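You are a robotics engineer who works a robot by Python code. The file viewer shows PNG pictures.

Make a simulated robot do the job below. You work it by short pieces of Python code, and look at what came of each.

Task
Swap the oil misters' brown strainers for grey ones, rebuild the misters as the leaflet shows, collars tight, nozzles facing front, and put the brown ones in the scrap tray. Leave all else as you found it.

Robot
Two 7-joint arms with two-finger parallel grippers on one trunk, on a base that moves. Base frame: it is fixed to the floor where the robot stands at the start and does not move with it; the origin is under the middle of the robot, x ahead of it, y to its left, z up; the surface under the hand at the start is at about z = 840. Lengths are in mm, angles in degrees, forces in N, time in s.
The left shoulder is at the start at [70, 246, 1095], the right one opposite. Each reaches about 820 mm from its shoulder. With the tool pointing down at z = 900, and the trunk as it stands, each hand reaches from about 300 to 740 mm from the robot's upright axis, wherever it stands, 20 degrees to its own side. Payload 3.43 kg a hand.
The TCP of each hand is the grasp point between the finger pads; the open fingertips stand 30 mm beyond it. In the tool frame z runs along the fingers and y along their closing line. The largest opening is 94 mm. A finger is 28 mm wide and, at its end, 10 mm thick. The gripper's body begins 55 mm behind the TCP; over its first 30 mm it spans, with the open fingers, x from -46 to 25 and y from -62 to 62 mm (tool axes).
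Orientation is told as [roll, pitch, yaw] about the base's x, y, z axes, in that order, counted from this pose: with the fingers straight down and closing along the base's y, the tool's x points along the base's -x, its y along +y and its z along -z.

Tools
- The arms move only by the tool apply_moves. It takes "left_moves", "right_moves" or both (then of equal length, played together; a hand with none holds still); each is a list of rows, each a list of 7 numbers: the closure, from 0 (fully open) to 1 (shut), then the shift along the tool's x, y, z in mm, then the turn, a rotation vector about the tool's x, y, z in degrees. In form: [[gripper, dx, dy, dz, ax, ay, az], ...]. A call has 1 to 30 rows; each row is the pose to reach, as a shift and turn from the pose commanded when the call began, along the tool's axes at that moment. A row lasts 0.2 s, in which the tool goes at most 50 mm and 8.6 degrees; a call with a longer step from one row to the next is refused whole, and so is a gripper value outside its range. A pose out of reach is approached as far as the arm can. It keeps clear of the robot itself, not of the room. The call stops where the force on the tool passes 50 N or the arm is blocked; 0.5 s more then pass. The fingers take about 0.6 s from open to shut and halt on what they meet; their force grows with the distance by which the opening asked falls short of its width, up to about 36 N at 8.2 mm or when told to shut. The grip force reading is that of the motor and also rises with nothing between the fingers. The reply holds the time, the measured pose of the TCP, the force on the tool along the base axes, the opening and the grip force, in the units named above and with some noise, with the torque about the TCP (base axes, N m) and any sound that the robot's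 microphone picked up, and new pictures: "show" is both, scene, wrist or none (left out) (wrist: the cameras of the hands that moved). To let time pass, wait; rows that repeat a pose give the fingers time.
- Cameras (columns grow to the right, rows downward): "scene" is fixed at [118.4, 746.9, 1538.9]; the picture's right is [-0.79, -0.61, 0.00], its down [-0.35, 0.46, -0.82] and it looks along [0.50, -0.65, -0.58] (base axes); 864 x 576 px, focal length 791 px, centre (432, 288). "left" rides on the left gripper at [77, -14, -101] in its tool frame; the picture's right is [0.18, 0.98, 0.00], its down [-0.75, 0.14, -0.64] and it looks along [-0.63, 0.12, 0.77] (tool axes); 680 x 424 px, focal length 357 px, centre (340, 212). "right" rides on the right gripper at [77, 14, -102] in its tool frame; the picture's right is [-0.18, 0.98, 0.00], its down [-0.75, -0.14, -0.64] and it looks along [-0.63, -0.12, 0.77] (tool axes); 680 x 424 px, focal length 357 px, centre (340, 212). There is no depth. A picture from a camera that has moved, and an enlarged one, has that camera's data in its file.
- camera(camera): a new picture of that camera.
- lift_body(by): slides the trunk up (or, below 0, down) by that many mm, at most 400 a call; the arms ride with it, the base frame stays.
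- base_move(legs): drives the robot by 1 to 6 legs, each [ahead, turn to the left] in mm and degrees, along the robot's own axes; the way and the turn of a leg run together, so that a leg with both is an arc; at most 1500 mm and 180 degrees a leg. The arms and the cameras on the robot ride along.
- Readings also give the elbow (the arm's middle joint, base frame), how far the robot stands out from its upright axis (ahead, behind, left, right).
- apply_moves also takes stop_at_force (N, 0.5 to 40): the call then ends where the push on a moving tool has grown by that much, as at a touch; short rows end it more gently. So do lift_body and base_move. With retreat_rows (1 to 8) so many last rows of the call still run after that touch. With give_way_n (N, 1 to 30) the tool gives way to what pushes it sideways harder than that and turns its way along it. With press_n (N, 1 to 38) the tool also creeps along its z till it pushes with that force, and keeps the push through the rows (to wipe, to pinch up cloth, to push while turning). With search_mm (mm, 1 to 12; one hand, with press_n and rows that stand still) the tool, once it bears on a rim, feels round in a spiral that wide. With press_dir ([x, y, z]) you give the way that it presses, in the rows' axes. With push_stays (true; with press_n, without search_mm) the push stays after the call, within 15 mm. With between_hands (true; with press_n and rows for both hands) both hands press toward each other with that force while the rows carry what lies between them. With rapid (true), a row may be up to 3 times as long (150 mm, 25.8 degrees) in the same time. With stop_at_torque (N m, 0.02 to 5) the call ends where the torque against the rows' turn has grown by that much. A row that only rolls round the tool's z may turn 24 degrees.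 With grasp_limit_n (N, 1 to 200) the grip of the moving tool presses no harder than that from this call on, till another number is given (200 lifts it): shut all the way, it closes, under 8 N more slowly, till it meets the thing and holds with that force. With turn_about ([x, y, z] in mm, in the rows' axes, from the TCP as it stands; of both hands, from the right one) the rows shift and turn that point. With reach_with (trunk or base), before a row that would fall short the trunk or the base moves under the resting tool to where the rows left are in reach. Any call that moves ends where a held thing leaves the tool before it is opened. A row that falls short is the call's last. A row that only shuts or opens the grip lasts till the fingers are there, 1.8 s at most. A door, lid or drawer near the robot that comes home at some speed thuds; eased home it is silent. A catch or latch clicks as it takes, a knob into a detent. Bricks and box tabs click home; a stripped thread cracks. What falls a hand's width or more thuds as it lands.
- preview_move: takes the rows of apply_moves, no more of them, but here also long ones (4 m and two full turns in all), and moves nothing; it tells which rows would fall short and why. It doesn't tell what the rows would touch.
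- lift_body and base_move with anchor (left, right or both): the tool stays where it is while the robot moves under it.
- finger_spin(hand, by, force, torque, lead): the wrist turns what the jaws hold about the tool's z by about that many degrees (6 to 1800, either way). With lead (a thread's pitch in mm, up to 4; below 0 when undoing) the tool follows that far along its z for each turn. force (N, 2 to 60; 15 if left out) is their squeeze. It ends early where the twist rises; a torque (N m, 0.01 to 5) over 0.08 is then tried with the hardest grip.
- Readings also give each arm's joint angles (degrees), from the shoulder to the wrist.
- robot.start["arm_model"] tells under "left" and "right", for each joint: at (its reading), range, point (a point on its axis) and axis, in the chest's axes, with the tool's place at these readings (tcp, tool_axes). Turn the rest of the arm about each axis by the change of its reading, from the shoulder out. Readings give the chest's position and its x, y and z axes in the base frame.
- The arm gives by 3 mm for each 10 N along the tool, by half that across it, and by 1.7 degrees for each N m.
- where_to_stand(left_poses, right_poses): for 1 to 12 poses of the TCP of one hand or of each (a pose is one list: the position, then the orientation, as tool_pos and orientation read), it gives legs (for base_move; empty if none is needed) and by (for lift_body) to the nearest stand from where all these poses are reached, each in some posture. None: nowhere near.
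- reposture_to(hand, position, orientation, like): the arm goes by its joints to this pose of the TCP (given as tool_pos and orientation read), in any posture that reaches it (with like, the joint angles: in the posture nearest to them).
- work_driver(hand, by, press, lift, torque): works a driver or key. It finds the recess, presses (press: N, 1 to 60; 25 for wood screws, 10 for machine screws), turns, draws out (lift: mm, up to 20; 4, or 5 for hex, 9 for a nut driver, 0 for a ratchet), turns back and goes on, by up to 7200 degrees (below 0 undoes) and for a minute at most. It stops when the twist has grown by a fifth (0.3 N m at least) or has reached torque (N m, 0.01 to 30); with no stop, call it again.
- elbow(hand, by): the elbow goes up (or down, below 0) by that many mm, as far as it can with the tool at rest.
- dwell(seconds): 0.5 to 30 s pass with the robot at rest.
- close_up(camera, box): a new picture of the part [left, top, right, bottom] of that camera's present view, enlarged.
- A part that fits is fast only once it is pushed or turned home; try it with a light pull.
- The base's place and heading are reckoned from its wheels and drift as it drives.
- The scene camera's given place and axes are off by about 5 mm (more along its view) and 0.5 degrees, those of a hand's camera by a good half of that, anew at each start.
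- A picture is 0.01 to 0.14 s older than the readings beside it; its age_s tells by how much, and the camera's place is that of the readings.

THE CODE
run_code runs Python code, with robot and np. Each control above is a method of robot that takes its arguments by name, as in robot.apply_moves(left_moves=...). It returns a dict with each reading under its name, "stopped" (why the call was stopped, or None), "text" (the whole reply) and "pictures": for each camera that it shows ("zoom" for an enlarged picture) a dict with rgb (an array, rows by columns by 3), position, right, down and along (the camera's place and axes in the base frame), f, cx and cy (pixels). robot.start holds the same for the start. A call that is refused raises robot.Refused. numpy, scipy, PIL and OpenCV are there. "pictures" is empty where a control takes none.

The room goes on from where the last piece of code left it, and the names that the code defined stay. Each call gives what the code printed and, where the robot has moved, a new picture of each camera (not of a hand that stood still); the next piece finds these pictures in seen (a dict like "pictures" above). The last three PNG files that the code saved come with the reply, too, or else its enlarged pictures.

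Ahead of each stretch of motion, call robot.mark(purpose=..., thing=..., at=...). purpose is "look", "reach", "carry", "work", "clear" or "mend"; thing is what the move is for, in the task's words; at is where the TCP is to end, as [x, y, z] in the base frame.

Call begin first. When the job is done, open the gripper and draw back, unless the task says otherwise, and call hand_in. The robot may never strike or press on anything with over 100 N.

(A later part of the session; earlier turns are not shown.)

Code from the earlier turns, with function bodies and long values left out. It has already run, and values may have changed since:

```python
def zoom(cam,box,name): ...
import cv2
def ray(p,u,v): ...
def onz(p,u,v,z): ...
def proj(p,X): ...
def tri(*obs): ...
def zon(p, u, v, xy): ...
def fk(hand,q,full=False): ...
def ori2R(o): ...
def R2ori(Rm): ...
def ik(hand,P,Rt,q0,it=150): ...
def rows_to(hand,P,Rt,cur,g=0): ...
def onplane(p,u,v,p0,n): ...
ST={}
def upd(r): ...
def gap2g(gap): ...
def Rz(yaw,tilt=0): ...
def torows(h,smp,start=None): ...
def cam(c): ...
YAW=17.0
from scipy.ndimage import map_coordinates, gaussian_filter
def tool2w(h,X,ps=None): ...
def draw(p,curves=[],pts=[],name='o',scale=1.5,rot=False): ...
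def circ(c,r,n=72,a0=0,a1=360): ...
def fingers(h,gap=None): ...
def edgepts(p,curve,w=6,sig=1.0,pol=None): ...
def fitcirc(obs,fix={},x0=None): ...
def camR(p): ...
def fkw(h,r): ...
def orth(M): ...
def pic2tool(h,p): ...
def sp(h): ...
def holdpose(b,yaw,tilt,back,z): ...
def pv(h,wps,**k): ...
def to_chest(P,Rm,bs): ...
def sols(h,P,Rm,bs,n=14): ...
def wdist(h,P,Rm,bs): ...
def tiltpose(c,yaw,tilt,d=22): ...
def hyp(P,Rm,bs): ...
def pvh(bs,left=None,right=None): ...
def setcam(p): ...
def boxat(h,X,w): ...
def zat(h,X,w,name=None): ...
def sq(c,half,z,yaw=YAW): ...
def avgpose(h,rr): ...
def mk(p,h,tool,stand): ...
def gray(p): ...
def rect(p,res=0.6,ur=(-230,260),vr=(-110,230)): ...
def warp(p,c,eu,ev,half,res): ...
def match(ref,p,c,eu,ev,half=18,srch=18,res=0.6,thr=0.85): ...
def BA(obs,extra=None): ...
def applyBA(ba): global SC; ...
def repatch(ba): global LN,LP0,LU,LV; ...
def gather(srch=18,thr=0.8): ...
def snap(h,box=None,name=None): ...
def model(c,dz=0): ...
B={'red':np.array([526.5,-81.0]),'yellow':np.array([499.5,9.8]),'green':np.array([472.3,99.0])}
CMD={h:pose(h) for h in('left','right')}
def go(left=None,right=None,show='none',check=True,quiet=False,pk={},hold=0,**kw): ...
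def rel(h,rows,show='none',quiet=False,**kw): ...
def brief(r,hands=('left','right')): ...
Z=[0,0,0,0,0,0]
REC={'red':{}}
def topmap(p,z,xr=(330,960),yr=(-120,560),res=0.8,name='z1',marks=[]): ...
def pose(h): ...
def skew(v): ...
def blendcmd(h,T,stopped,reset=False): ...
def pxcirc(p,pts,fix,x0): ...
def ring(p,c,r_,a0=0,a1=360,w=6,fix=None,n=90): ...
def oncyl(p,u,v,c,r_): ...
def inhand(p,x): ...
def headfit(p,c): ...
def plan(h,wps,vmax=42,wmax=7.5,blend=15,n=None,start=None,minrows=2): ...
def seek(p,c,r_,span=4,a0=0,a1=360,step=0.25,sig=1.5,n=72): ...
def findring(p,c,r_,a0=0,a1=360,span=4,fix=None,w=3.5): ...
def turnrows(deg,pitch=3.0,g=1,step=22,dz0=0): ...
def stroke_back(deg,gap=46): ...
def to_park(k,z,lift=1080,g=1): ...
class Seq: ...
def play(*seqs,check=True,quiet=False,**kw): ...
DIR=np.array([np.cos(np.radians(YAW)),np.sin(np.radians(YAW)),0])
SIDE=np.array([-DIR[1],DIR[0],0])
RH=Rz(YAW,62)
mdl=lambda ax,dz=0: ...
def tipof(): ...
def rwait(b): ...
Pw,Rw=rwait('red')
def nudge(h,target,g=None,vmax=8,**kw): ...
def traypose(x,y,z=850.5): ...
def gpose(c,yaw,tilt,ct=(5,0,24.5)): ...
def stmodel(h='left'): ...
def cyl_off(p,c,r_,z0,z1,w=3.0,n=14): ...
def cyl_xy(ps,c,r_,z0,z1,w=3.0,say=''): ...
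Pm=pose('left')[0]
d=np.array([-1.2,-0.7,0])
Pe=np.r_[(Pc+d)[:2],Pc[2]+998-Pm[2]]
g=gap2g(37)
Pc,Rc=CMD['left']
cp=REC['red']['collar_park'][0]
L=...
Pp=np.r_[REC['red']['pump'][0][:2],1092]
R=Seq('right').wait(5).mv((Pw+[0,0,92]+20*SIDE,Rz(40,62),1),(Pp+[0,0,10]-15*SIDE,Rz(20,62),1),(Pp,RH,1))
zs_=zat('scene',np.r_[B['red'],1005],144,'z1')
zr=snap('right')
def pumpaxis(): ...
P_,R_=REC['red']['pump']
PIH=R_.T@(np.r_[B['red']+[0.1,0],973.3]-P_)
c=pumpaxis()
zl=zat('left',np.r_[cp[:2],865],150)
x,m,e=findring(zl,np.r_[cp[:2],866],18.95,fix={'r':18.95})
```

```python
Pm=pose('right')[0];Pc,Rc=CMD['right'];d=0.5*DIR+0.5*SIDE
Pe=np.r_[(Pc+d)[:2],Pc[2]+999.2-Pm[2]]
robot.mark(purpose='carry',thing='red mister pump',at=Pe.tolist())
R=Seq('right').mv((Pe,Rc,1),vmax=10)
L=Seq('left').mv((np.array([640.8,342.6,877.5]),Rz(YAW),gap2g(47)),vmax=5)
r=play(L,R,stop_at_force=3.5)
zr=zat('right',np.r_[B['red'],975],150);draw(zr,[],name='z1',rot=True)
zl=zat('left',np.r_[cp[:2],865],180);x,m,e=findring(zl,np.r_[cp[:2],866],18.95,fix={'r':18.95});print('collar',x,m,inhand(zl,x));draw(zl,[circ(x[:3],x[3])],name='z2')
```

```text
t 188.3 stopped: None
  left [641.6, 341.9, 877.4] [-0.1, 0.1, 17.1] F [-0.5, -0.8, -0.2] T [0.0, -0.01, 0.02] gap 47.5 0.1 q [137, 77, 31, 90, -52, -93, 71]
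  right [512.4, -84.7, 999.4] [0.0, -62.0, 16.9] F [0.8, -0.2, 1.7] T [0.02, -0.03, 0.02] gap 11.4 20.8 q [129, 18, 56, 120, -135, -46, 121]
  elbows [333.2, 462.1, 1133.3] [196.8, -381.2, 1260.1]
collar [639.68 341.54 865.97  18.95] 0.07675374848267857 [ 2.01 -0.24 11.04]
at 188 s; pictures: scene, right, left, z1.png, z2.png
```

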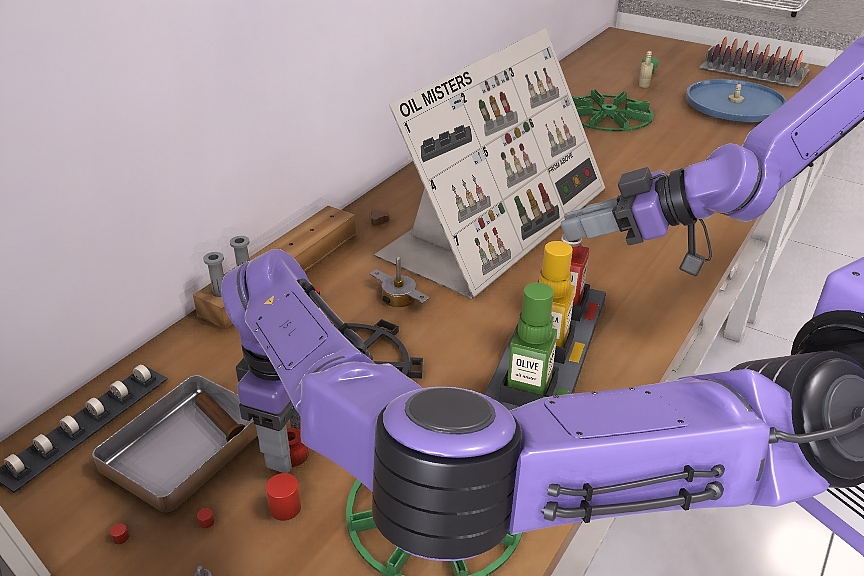

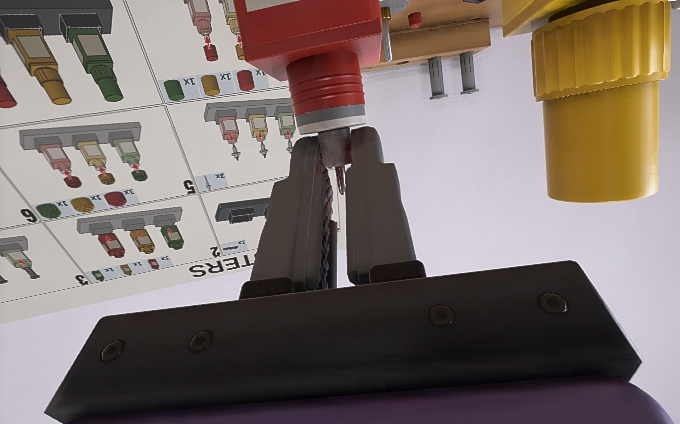

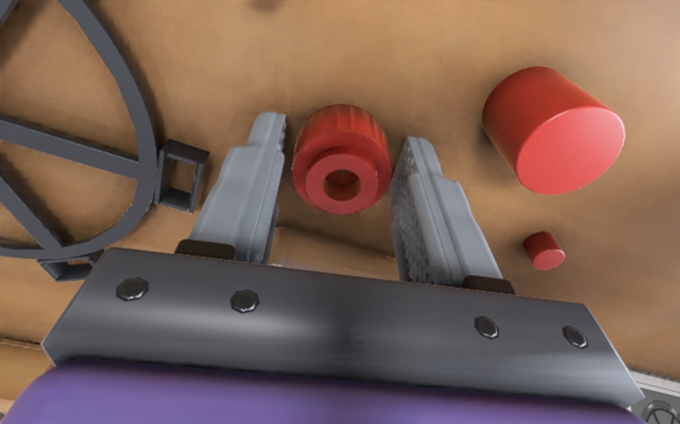

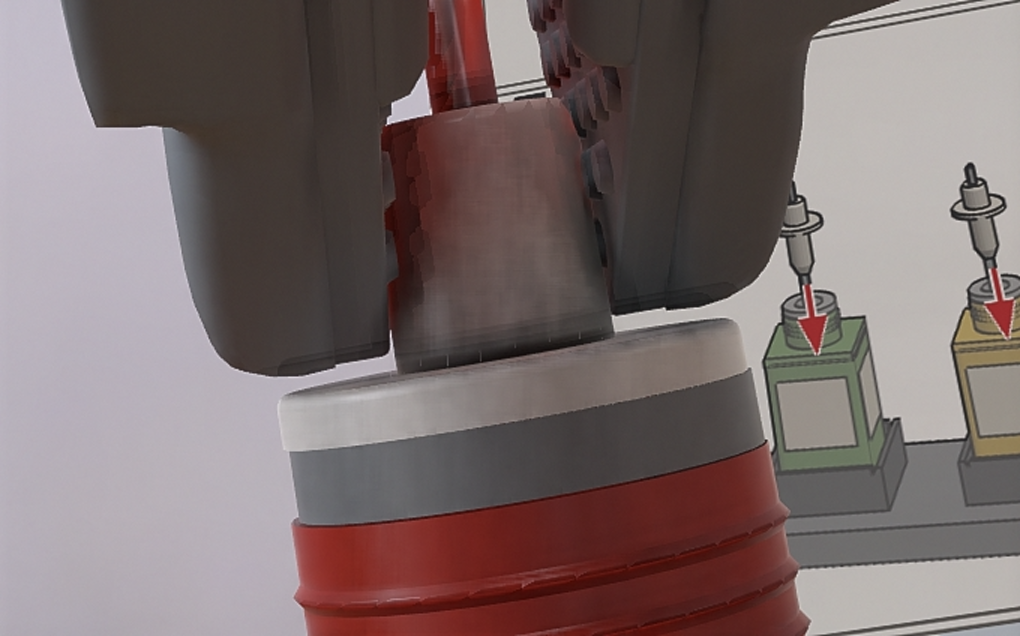

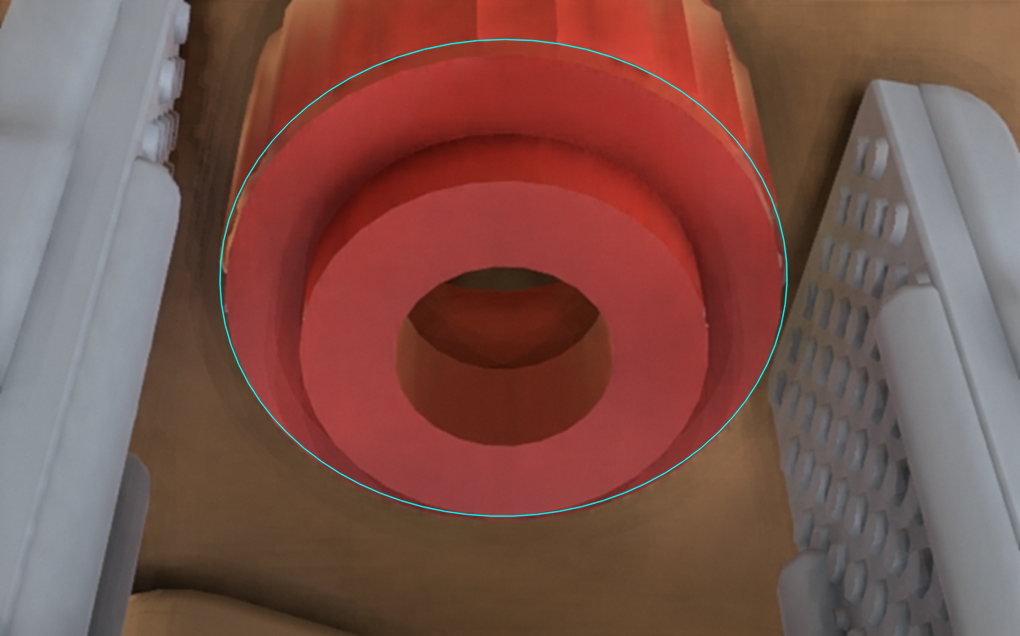

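```python
def ring_in_hand(p,zt,r_,span=3,fix='z',a0=0,a1=360,c0=(0,0)):
    P,Rm=p['tool'];c=P+Rm@np.array([c0[0],c0[1],zt]);x,m,e=findring(p,c,r_,a0,a1,span=span,fix={'z':c[2]} if fix=='z' else {'r':r_})
    return inhand(p,x),x,m
for nm,p in(('first',REC['red']['collarpic']),('off',REC['red']['collarpic2']),('now',zl)):
    print(nm,ring_in_hand(p,4.5,6.9),ring_in_hand(p,4.5,6.9,fix='r')[0],ring_in_hand(p,4.5,13.2,a0=200,a1=520)[0])
```

```text
first (array([-0.06,  0.19,  4.5 ]), array([528.03, -79.76, 983.07,   6.91]), 0.08801407949985496) [0.11 0.15 4.27] [ 0.45 -0.18  4.5 ]
off (array([ 1.12, -0.37,  4.49]), array([ 527.52,  -80.64, 1006.22,    7.17]), 0.028984797394766115) [ 3.94 -0.94  0.49] [ 1.13 -0.38  4.49]
now (array([ 1.7, -0.2,  4.5]), array([639.97, 341.69, 872.5 ,   7.06]), 0.02317841931335085) [ 3.41 -0.55  2.05] [ 1.71 -0.2   4.5 ]
at 188 s; pictures: none, as the robot has not moved
```

```python
for nm,p in(('off',REC['red']['collarpic2']),('now',zl)):
    for zt in(5.4,7.2):
        a,x,m=ring_in_hand(p,zt,7.2);b,x2,m2=ring_in_hand(p,zt,13.5,c0=a[:2],span=.5);c_,x3,m3=ring_in_hand(p,zt+6,18.9,c0=a[:2],span=.5)
        print(nm,zt,a,x[3],m,'|',b,x2[3],m2,'|',c_,x3[3],m3)
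```

```text
off 5.4 [ 0.49 -0.24  5.4 ] 7.230159604485628 0.029033602823478333 | [ 0.5  -0.25  5.4 ] 13.4742211107966 0.03137642080963232 | [ 0.48 -0.2  11.4 ] 18.943221469786142 0.03772569308798879
off 7.2 [-0.78  0.02  7.21] 7.352599864517783 0.029481383931738936 | [-0.77  0.01  7.2 ] 13.700643665754063 0.035680875681142865 | [-1.09  0.08 13.2 ] 19.003173398015925 0.05006673353362601
now 5.4 [ 1.07 -0.06  5.4 ] 7.125661810091428 0.012260847856110146 | [ 1.09 -0.06  5.4 ] 13.287744270889684 0.01837840743307062 | [ 1.4  -0.17 11.4 ] 18.926145330492215 0.0796953432522578
now 7.2 [-0.18  0.19  7.2 ] 7.241733159031388 0.023739514780083848 | [-0.17  0.2   7.2 ] 13.510721492001714 0.02336111880769387 | [-0.15  0.19 13.2 ] 18.993395658647245 0.02920466391427823
at 188 s; pictures: none, as the robot has not moved
```

```python
def holdP(b,back=22,z=918): return np.r_[B[b],z]-back*DIR
R=Seq('right').grip(gap2g(62),3).mv((holdP('red'),RH,gap2g(60)),vmax=25)
robot.mark(purpose='reach',thing='red mister bottle',at=holdP('red').tolist())
r=play(R,quiet=True)
r=rel('both',[[[1]+Z],[[1]+Z]],grasp_limit_n=200)
zc0=zat('left',tool2w('left',[0,0,10]),180);print('collar in hand',ring_in_hand(zc0,7.2,13.5,fix='r'))
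p,_=CMD['left'];Y0=45
L=Seq('left').mv((np.r_[p[:2],930],Rz(YAW),1),([615,220,1075],Rz(YAW),1),([570,50,1095],Rz(30),1),(np.r_[B['red']+[3,10],1085],Rz(Y0),1),(np.r_[B['red'],1048],Rz(Y0),1))
robot.mark(purpose='carry',thing='red mister collar',at=L.cur[0].tolist())
r=play(L);print([l for l in r['text'].split('\n') if 'allow' in l])
zs_=zat('scene',np.r_[B['red'],1000],144,'z1');zl=zat('left',np.r_[B['red'],1000],200)
draw(zl,[circ(np.r_[B['red'],z],r_) for z,r_ in[(973.3,13.3),(987,6.1),(966.7,13.7)]],name='z2')
```

```text
t 191.9 stopped: None
  left [641.5, 343.0, 876.5] [-0.1, 0.1, 17.1] F [0.5, 0.2, 0.5] T [-0.01, 0.01, -0.01] gap 36.3 35.8 q [137, 77, 31, 90, -53, -92, 71]
  right [508.0, -85.4, 920.8] [0.1, -61.9, 16.9] F [0.2, -0.3, 0.7] T [0.03, -0.04, -0.04] gap 49.4 35.8 q [115, 16, 54, 119, -149, -54, 128]
collar in hand (array([-0.04, -0.02,  6.99]), array([641.42, 343.44, 870.23,  13.5 ]), 0.02361300439675862)
t 195.9 stopped: None
  left [527.7, -80.6, 1048.8] [0.1, -0.2, 44.9] F [-0.4, 0.5, 0.2] T [-0.01, -0.02, -0.03] gap 36.3 35.9 q [141, 15, 46, 88, -12, -89, 137]
  elbows [374.9, 207.7, 1304.9] [230.4, -384.7, 1200.4]
["left joints allow a turn about the tool's z of: [360.0, -70.0]"]
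at 196 s; pictures: scene, right, left, z1.png, z2.png
```

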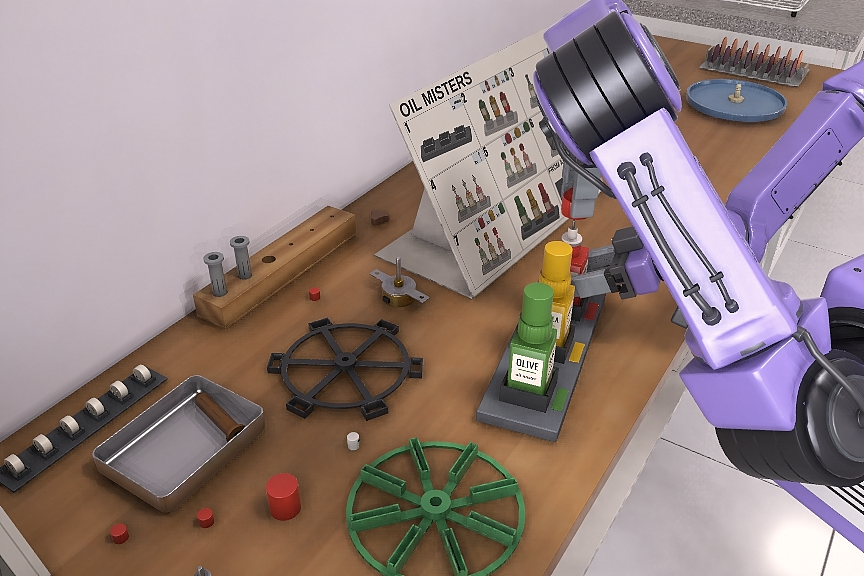

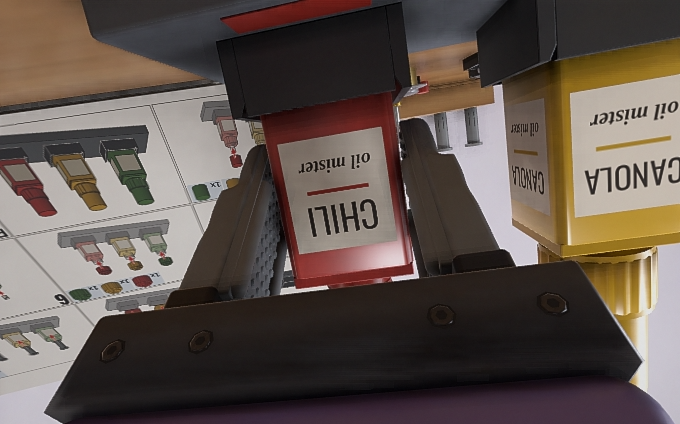

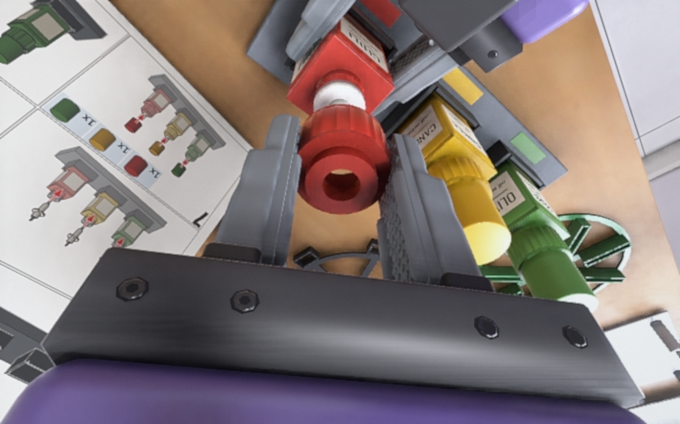

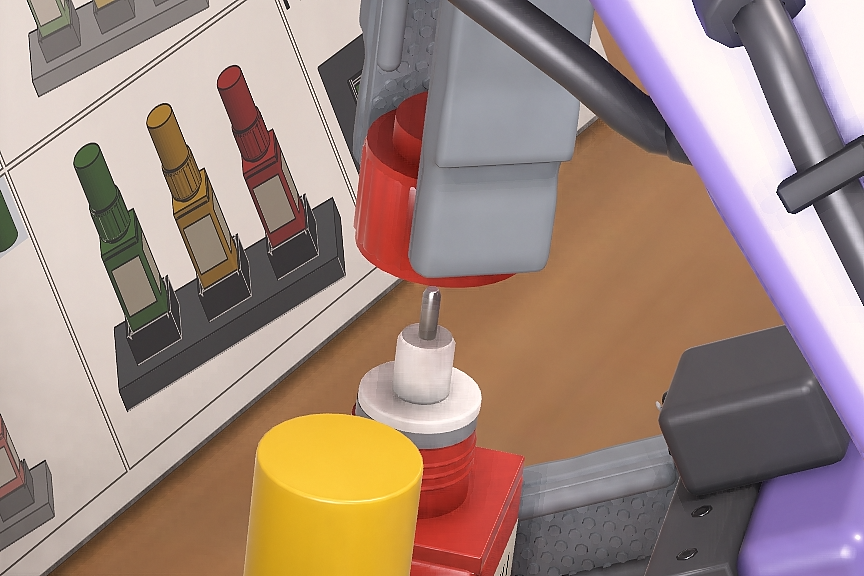

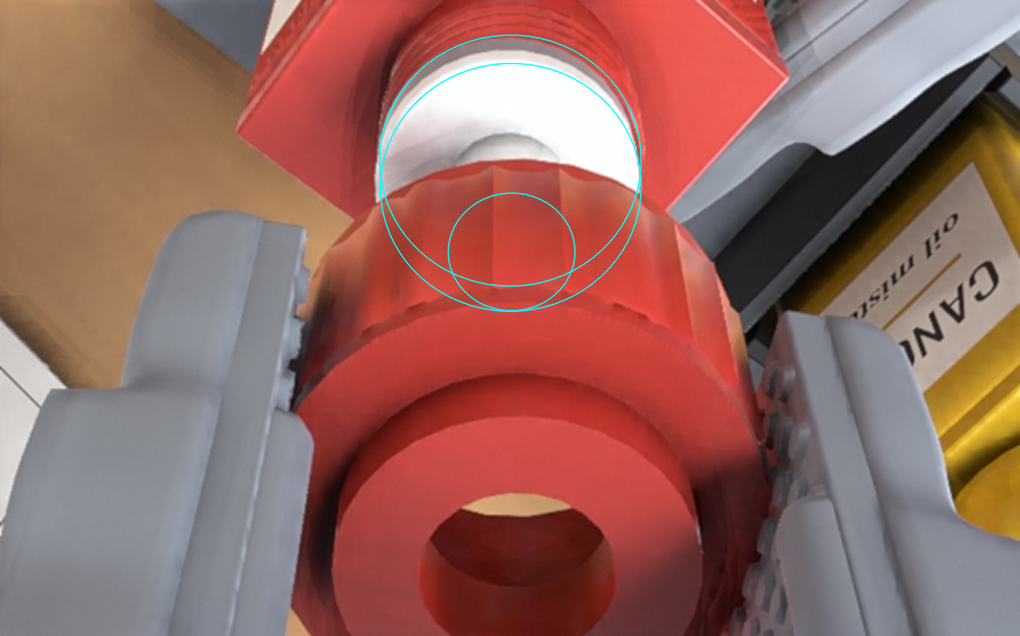

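```python
Pm=pose('left')[0];Pc,Rc=CMD['left'];print(Pm,Pc)
d=np.r_[B['red']+[-0.2,-0.2]-(Pm[:2]+Pc[:2])/2,0]
robot.mark(purpose='carry',thing='red mister collar',at=[*B['red'],998])
r=play(Seq('left').mv((np.r_[(Pc+d)[:2],1030],Rc,1),(np.r_[(Pc+d)[:2],990],Rc,1),vmax=6,blend=2),stop_at_force=3.5)
zl=zat('left',tool2w('left',[0,0,8]),180,'z1');print('collar in hand',ring_in_hand(zl,7.0,13.5,fix='r'))
zs_=zat('scene',np.r_[B['red'],985],144,'z2')
```

```text
[ 527.69  -80.68 1048.49] [ 528.08  -80.15 1048.07]
t 199.0 stopped: stopped in row 12 (left hand): the force on the tool changed by as much as was asked; the commanded pose now lies on the row's line, as far along as the tool got
  left [529.6, -79.7, 999.0] [0.1, -0.1, 44.9] F [0.1, 0.4, 1.0] T [-0.07, 0.0, -0.04] gap 36.3 35.6 q [138, 15, 44, 92, -18, -81, 135]
  | stopped in row 12 (left hand): the force on the tool changed by as much as was asked; the commanded pose now lies on the row's line, as far along as the tool got
  elbows [387.6, 206.1, 1288.5] [234.2, -386.4, 1198.7]
collar in hand (array([-0.04, -0.02,  6.85]), array([528.43, -79.78, 991.93,  13.5 ]), 0.0260066175505127)
at 199 s; pictures: scene, left, z1.png, z2.png
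```

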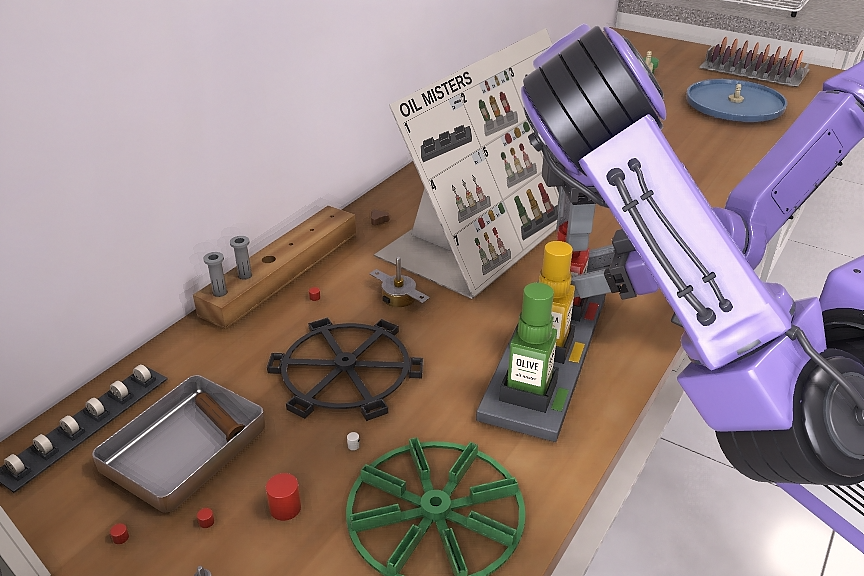

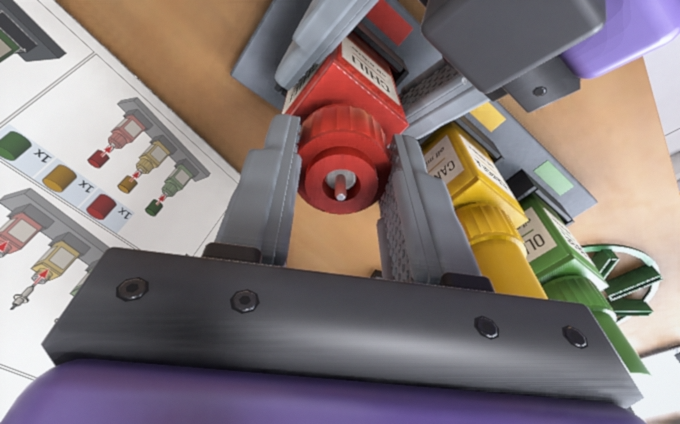

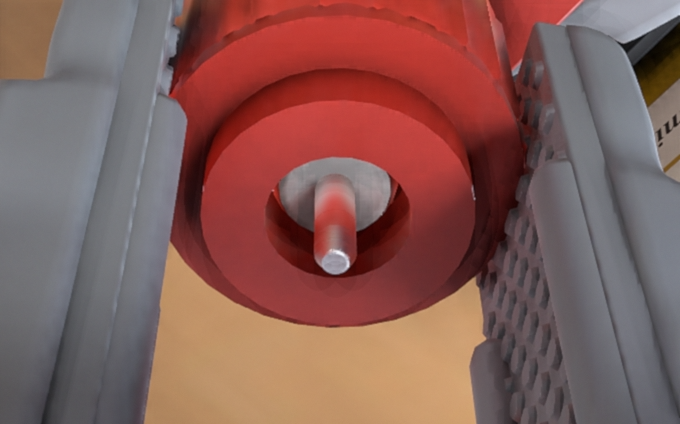

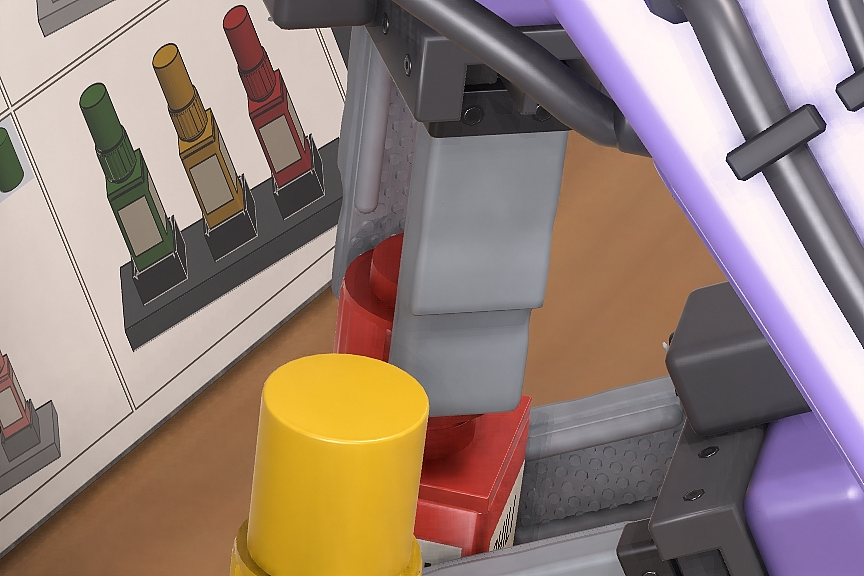

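```python
robot.mark(purpose='work',thing='red mister collar',at=[*B['red'],996])
def collar_state(name=None):
    zl=zat('left',tool2w('left',[0,0,8]),180,name);a,x,m=ring_in_hand(zl,7.0,13.5,fix='r',span=3);print('  collar in hand',a,'boss top',x[:3],round(m,3),'elbow',ST['left_elbow']);return a,x
r=rel('left',turnrows(290,0,step=23.5),press_n=4,stop_at_torque=0.3);brief(r,['right'])
a,x=collar_state('z1')
```

```text
t 202.4 stopped: None
  left [529.6, -80.1, 996.3] [-0.1, 0.0, 115.1] F [0.9, -0.4, 2.8] T [-0.01, 0.02, 0.06] gap 36.3 35.6 q [100, 30, 92, 92, -41, -119, -122]
t 202.4 stopped: None
  ( left [529.6, -80.1, 996.3] F [0.9, -0.4, 2.8] T [-0.01, 0.02, 0.06] )
  right [506.7, -87.3, 918.2] [-0.1, -62.1, 17.0] F [-0.7, -0.8, -0.5] T [-0.01, -0.01, 0.01] gap 49.4 35.9 q [115, 16, 53, 119, -149, -54, 128]
  collar in hand [-0.11 -0.02  6.95] boss top [528.39 -79.87 989.15] 0.015 elbow [459.5, 243.9, 1145.0]
at 202 s; pictures: scene, left, z1.png
```

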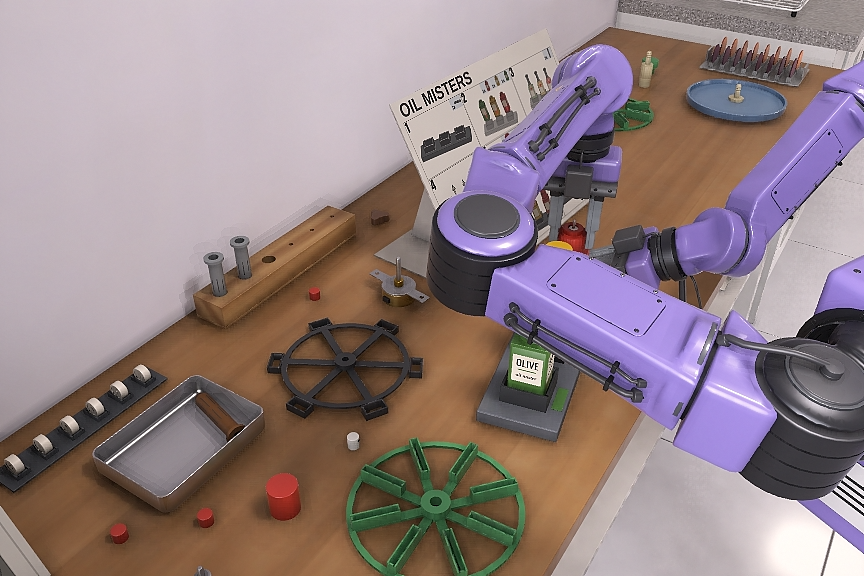

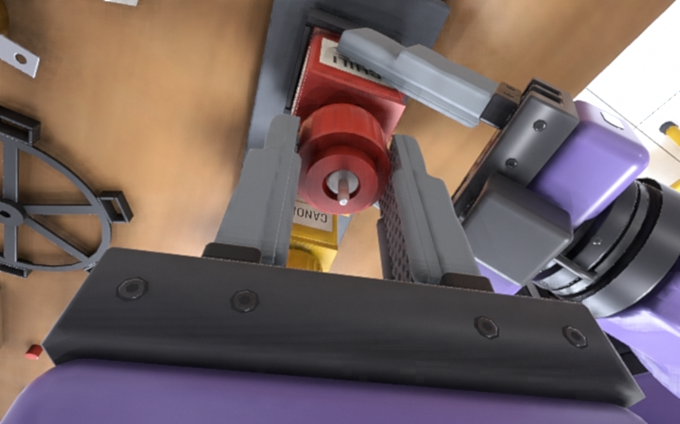

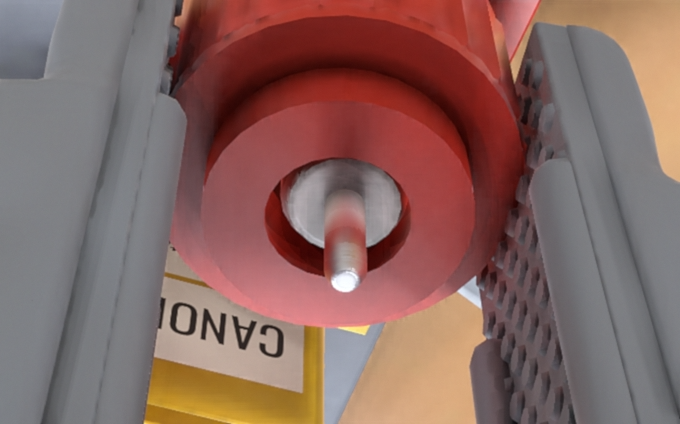

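```python
def regrip(deg,gap=45,dxy=(0,0),dz=0):
    g=gap2g(gap);rows=[[g]+Z]+turnrows(deg,0,g,step=23.5);rows.append([1]+list(rows[-1][1:]))
    return rel('left',rows,quiet=True)
for i in range(2):
    r=regrip(-300);brief(r,['left'])
    r=rel('left',turnrows(300,0,step=23.5),press_n=3,stop_at_torque=0.25)
    a,x=collar_state('z1')
    if r['stopped']: break
```

```text
t 206.7 stopped: None
  left [529.8, -79.8, 995.5] [0.4, 0.0, 55.1] F [0.1, 0.1, 0.7] T [0.01, 0.03, 0.0] gap 36.3 35.5 q [147, 2, 28, 92, 1, -72, 128]
t 210.1 stopped: None
  left [529.1, -79.2, 991.6] [0.0, 0.1, 114.9] F [-0.4, 0.0, 2.0] T [-0.04, 0.06, 0.01] gap 36.3 35.7 q [108, 30, 82, 92, -39, -110, -128]
  collar in hand [-0.41  0.02  5.87] boss top [528.08 -79.23 986.15] 0.017 elbow [448.8, 245.2, 1173.3]
t 214.2 stopped: None
  left [529.4, -79.0, 991.1] [0.3, 0.1, 55.1] F [-0.9, -0.7, -0.7] T [0.06, 0.0, -0.01] gap 36.3 35.9 q [151, -8, 19, 92, 17, -69, 116]
t 217.7 stopped: None
  left [527.7, -79.9, 988.6] [0.1, 0.1, 115.3] F [-0.2, 0.5, 2.2] T [0.01, 0.06, -0.03] gap 36.3 36.1 q [114, 28, 74, 92, -37, -103, -132]
  collar in hand [0.06 0.02 5.34] boss top [527.62 -79.81 983.6 ] 0.025 elbow [442.8, 243.2, 1198.0]
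at 218 s; pictures: scene, left, z1.png
```

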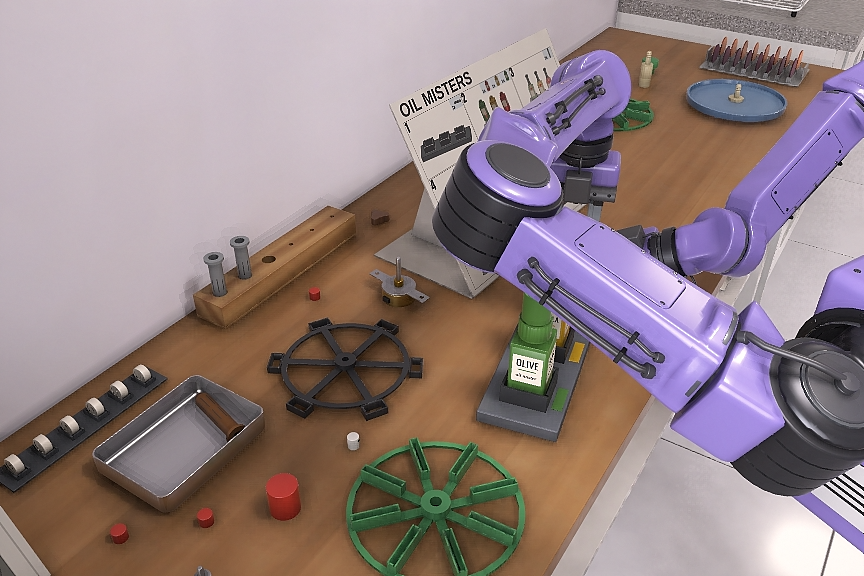

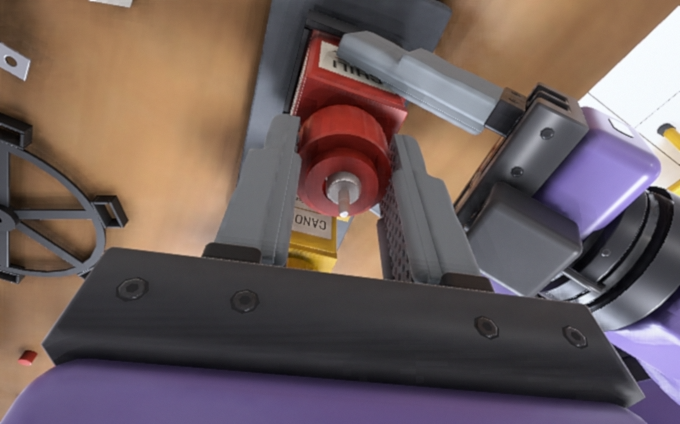

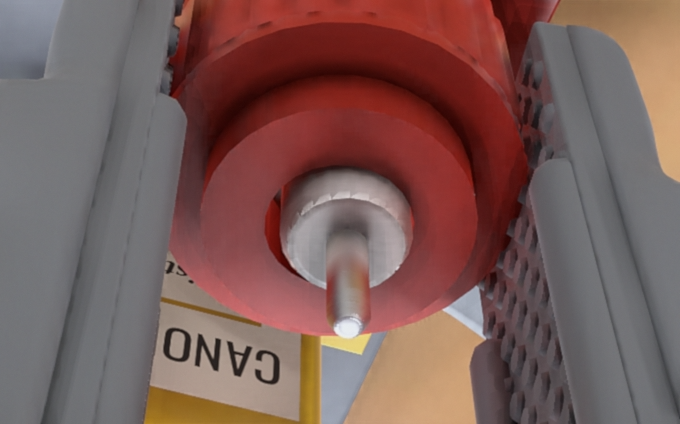

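```python
r=regrip(-290);brief(r,['left'])
rows=[[1,0,0,0,0,0,a] for a in list(np.arange(20,181,20))+list(np.arange(190,301,8))]
r=rel('left',rows,press_n=3,stop_at_torque=0.15);brief(r,['right'])
a,x=collar_state('z1')
```

```text
t 222.1 stopped: None
  left [528.6, -80.7, 988.4] [0.3, 0.1, 45.1] F [-1.0, 0.4, 0.1] T [0.04, -0.01, -0.04] gap 36.9 36.4 q [152, -11, 18, 92, 20, -68, 104]
t 225.1 stopped: stopped in row 13 (left hand): the torque grew by the amount asked; the commanded pose is now the measured one
  left [528.2, -78.6, 986.0] [0.1, 0.0, -152.4] F [0.4, 0.8, 0.3] T [0.0, -0.03, -0.17] gap 36.9 36.3 q [130, 21, 53, 93, -27, -86, -54]
  | stopped in row 13 (left hand): the torque grew by the amount asked; the commanded pose is now the measured one
t 225.1 stopped: stopped in row 13 (left hand): the torque grew by the amount asked; the commanded pose is now the measured one
  right [506.6, -87.4, 918.2] [-0.1, -62.0, 17.2] F [-0.8, 0.6, 0.3] T [0.01, 0.07, 0.17] gap 49.4 35.5 q [115, 17, 53, 119, -149, -54, 128]
  | stopped in row 13 (left hand): the torque grew by the amount asked; the commanded pose is now the measured one
  collar in hand [ 0.6  -0.14  7.23] boss top [528.29 -78.72 979.33] 0.095 elbow [412.4, 227.0, 1263.5]
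at 225 s; pictures: scene, left, z1.png
```

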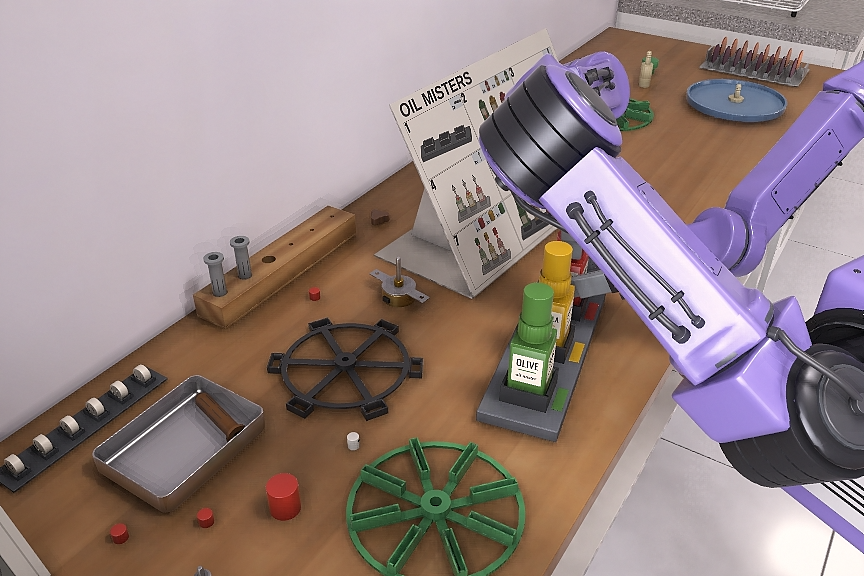

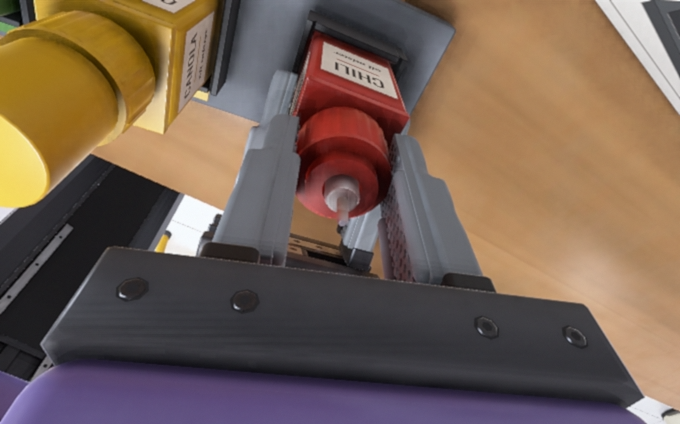

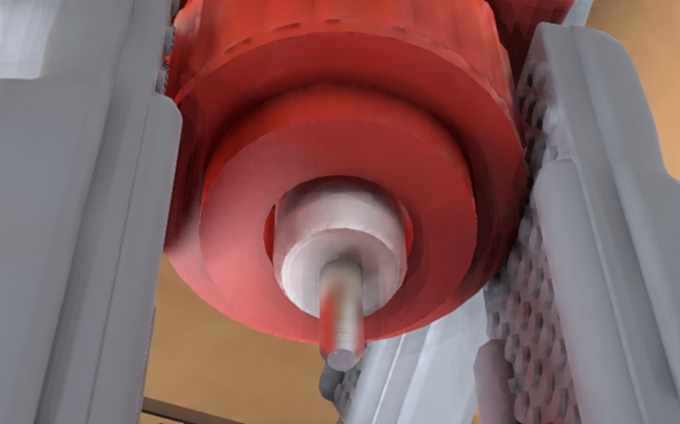

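```python
r=rel('left',[[1,0,0,0,0,0,a] for a in np.arange(2.5,40.1,2.5)],stop_at_torque=0.22);brief(r,['right'])
```

```text
t 226.2 stopped: stopped in row 3 (left hand): the torque grew by the amount asked; the commanded pose is now the measured one
  left [528.2, -78.6, 985.9] [0.2, -0.1, -154.6] F [-1.1, 0.4, 0.8] T [-0.01, 0.03, -0.25] gap 36.9 36.2 q [130, 21, 53, 93, -27, -86, -57]
  | stopped in row 3 (left hand): the torque grew by the amount asked; the commanded pose is now the measured one
t 226.2 stopped: stopped in row 3 (left hand): the torque grew by the amount asked; the commanded pose is now the measured one
  right [506.4, -87.4, 918.2] [0.0, -61.9, 16.8] F [0.3, -0.8, 0.2] T [-0.02, -0.02, 0.25] gap 49.4 35.5 q [115, 16, 54, 119, -149, -54, 128]
  | stopped in row 3 (left hand): the torque grew by the amount asked; the commanded pose is now the measured one
at 226 s; pictures: scene
```

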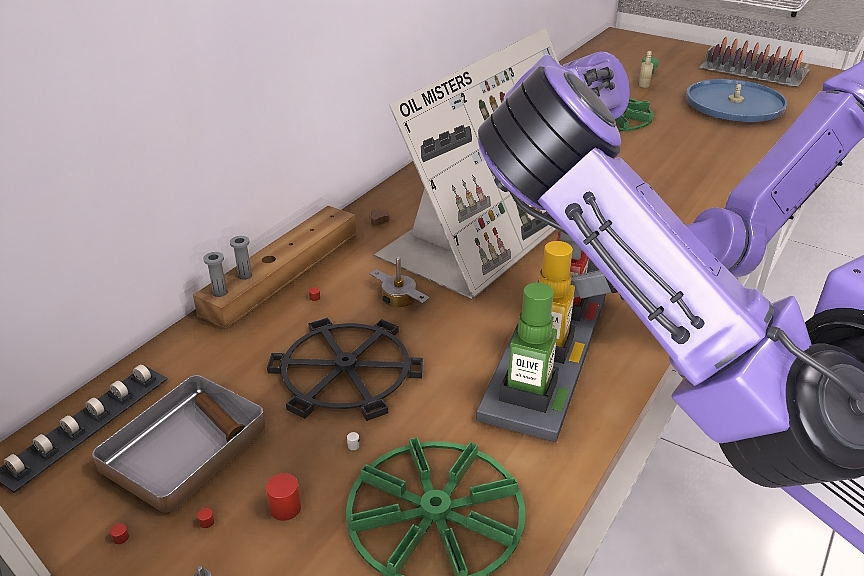

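```python
for i in range(3):
    r=rel('left',[[1,0,0,0,0,0,1.0],[1,0,0,0,0,0,2.0]]);print('   right T',r['right_ft_torque'],r['right_finger_gap'])
    if abs(r['left_ft_torque'][2])>0.5: break
```

```text
t 226.9 stopped: None
  left [528.2, -78.7, 985.9] [0.1, -0.1, -155.3] F [-0.1, -1.0, 0.3] T [0.0, 0.0, 0.32] gap 36.9 36.1 q [130, 21, 54, 92, -27, -86, -57]
   right T [-0.01, 0.06, -0.24] 49.4
t 227.7 stopped: None
  left [528.2, -78.8, 985.9] [0.1, -0.1, -157.2] F [-0.2, 0.3, -0.1] T [-0.02, 0.07, 0.36] gap 36.9 36.1 q [129, 21, 54, 92, -28, -86, -59]
   right T [0.03, 0.03, -0.3] 49.4
t 228.5 stopped: None
  left [528.2, -78.8, 985.9] [0.2, -0.2, -159.0] F [-1.0, -0.6, 0.2] T [0.0, -0.04, 0.47] gap 36.9 36.1 q [129, 22, 54, 92, -28, -87, -60]
  ( right [506.3, -87.3, 918.3] F [-1.8, 1.2, 0.2] T [0.01, 0.08, -0.38] )
   right T [0.01, 0.08, -0.38] 49.4
at 228 s; pictures: scene, left
```

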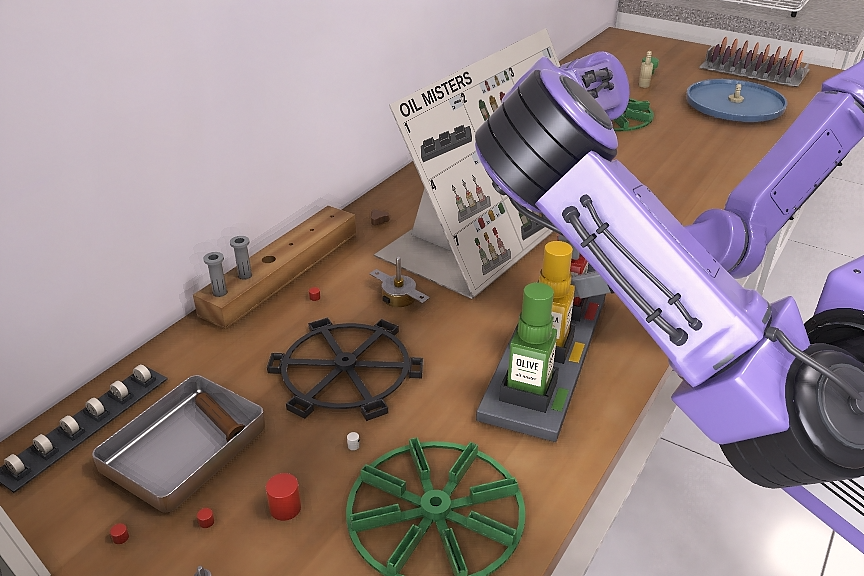

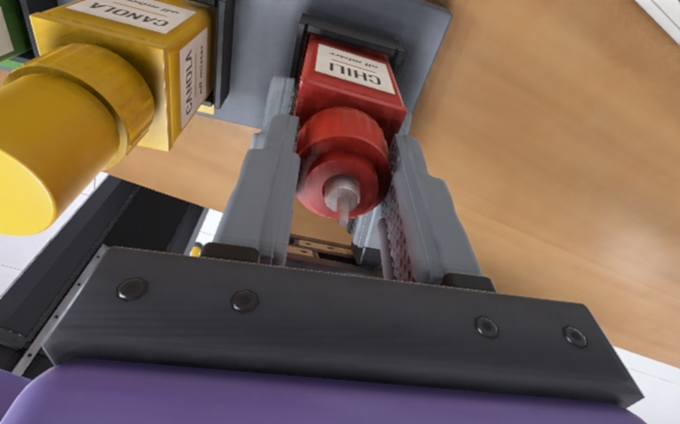

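```python
def flow(a,b,box):
    A=gray(a).astype(np.float32);Bm=gray(b).astype(np.float32);l,t,r_,bt=box
    W=np.eye(2,3,dtype=np.float32);m=np.zeros(A.shape,np.uint8);m[t:bt,l:r_]=255
    cc,W=cv2.findTransformECC(A[t:bt,l:r_],Bm[t:bt,l:r_],W,cv2.MOTION_TRANSLATION,(3,100,1e-5),None,3);return round(cc,3),W[:,2]
bx=[250,20,450,145];a1=snap('left',bx,'z1');b1=snap('right',[230,60,480,300])
r=rel('left',[[1,0,0,0,0,0,1.0],[1,0,0,0,0,0,2.0]]);print('   right T',r['right_ft_torque'],r['right_finger_gap'],r['right_orientation'])
a2=snap('left',bx,'z2');b2=snap('right',[230,60,480,300])
print('knurl',flow(a1,a2,(250,320,380,380)),'label in right cam',flow(b1,b2,(280,170,420,320)))
def shoulder_yaw(p):
    # top edge of the bottle's shoulder that faces the left camera
    best=None;im=gaussian_filter(gray(p).astype(float),1.2);gy,gx=np.gradient(im)
    for ya in np.arange(10,24,.1):
        d=np.array([np.cos(np.radians(ya)),np.sin(np.radians(ya)),0]);s=np.array([-d[1],d[0],0])
        for off in np.arange(19,25,.1):
            uv=proj(p,np.r_[B['red'],949]+off*d+np.linspace(-19,19,40)[:,None]*s)-.5
            sc=np.abs(map_coordinates(gy,[uv[:,1],uv[:,0]],order=1)).mean()
            if best is None or sc>best[0]: best=(sc,ya,off)
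    return best
print(shoulder_yaw(a1),shoulder_yaw(a2))
```

```text
t 229.2 stopped: None
  left [528.4, -78.6, 986.0] [0.3, -0.4, -161.0] F [-2.3, -2.0, -0.3] T [-0.04, 0.09, 0.59] gap 36.9 35.8 q [129, 22, 55, 92, -28, -87, -62]
  ( right [506.3, -87.1, 918.3] F [-0.7, 2.5, 1.7] T [-0.07, 0.1, -0.42] )
   right T [-0.07, 0.1, -0.42] 49.4 [-0.2, -61.6, 15.7]
knurl (0.723, array([-0.08, -0.83], dtype=float32)) label in right cam (1.0, array([ 0.03, -0.  ], dtype=float32))
(np.float64(5.814633150438822), np.float64(15.299999999999981), np.float64(23.500000000000064)) (np.float64(6.572887041973078), np.float64(15.199999999999982), np.float64(23.400000000000063))
at 229 s; pictures: scene, z1.png, z2.png
```

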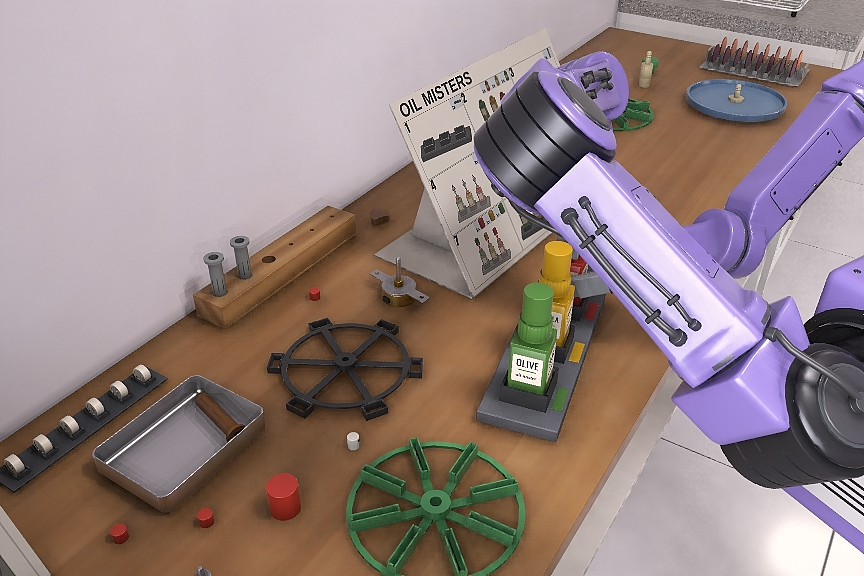

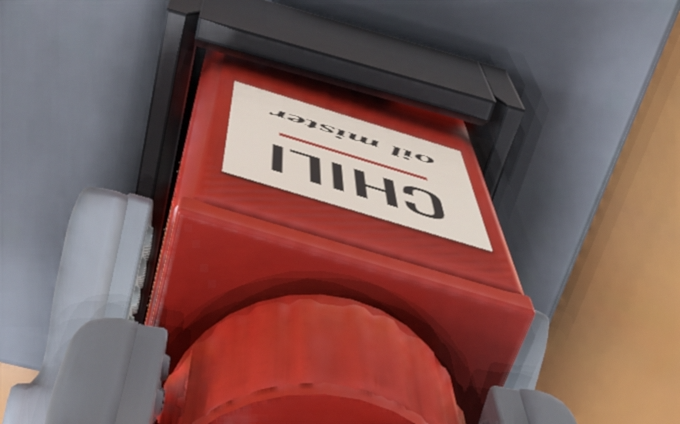

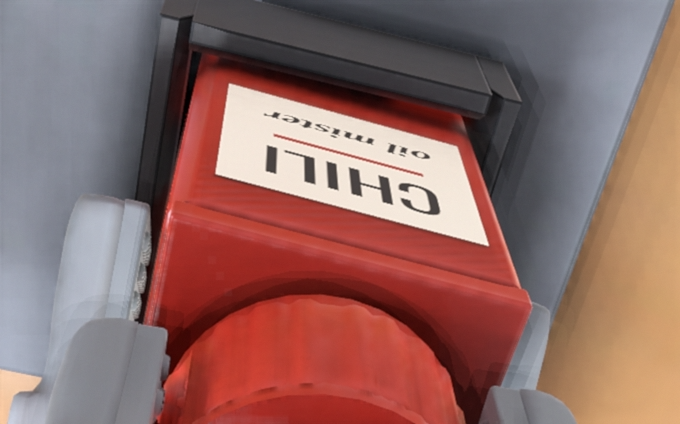

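```python
r=rel('left',[[1,0,0,0,0,0,1.2],[1,0,0,0,0,0,2.5]]);print('   right T',r['right_ft_torque'],r['right_finger_gap'],r['right_orientation'])
REC['red']['tight']=r['left_ft_torque'][2]
```

```text
t 230.0 stopped: None
  left [528.4, -78.7, 986.0] [0.1, -0.1, -163.1] F [0.2, -0.8, 1.0] T [0.03, 0.02, 0.65] gap 36.9 35.5 q [128, 22, 55, 92, -28, -87, -64]
  ( right [506.2, -87.1, 918.3] F [-1.0, 3.0, 0.9] T [-0.03, 0.03, -0.5] )
   right T [-0.03, 0.03, -0.5] 49.4 [-0.2, -61.7, 15.6]
at 230 s; pictures: scene
```

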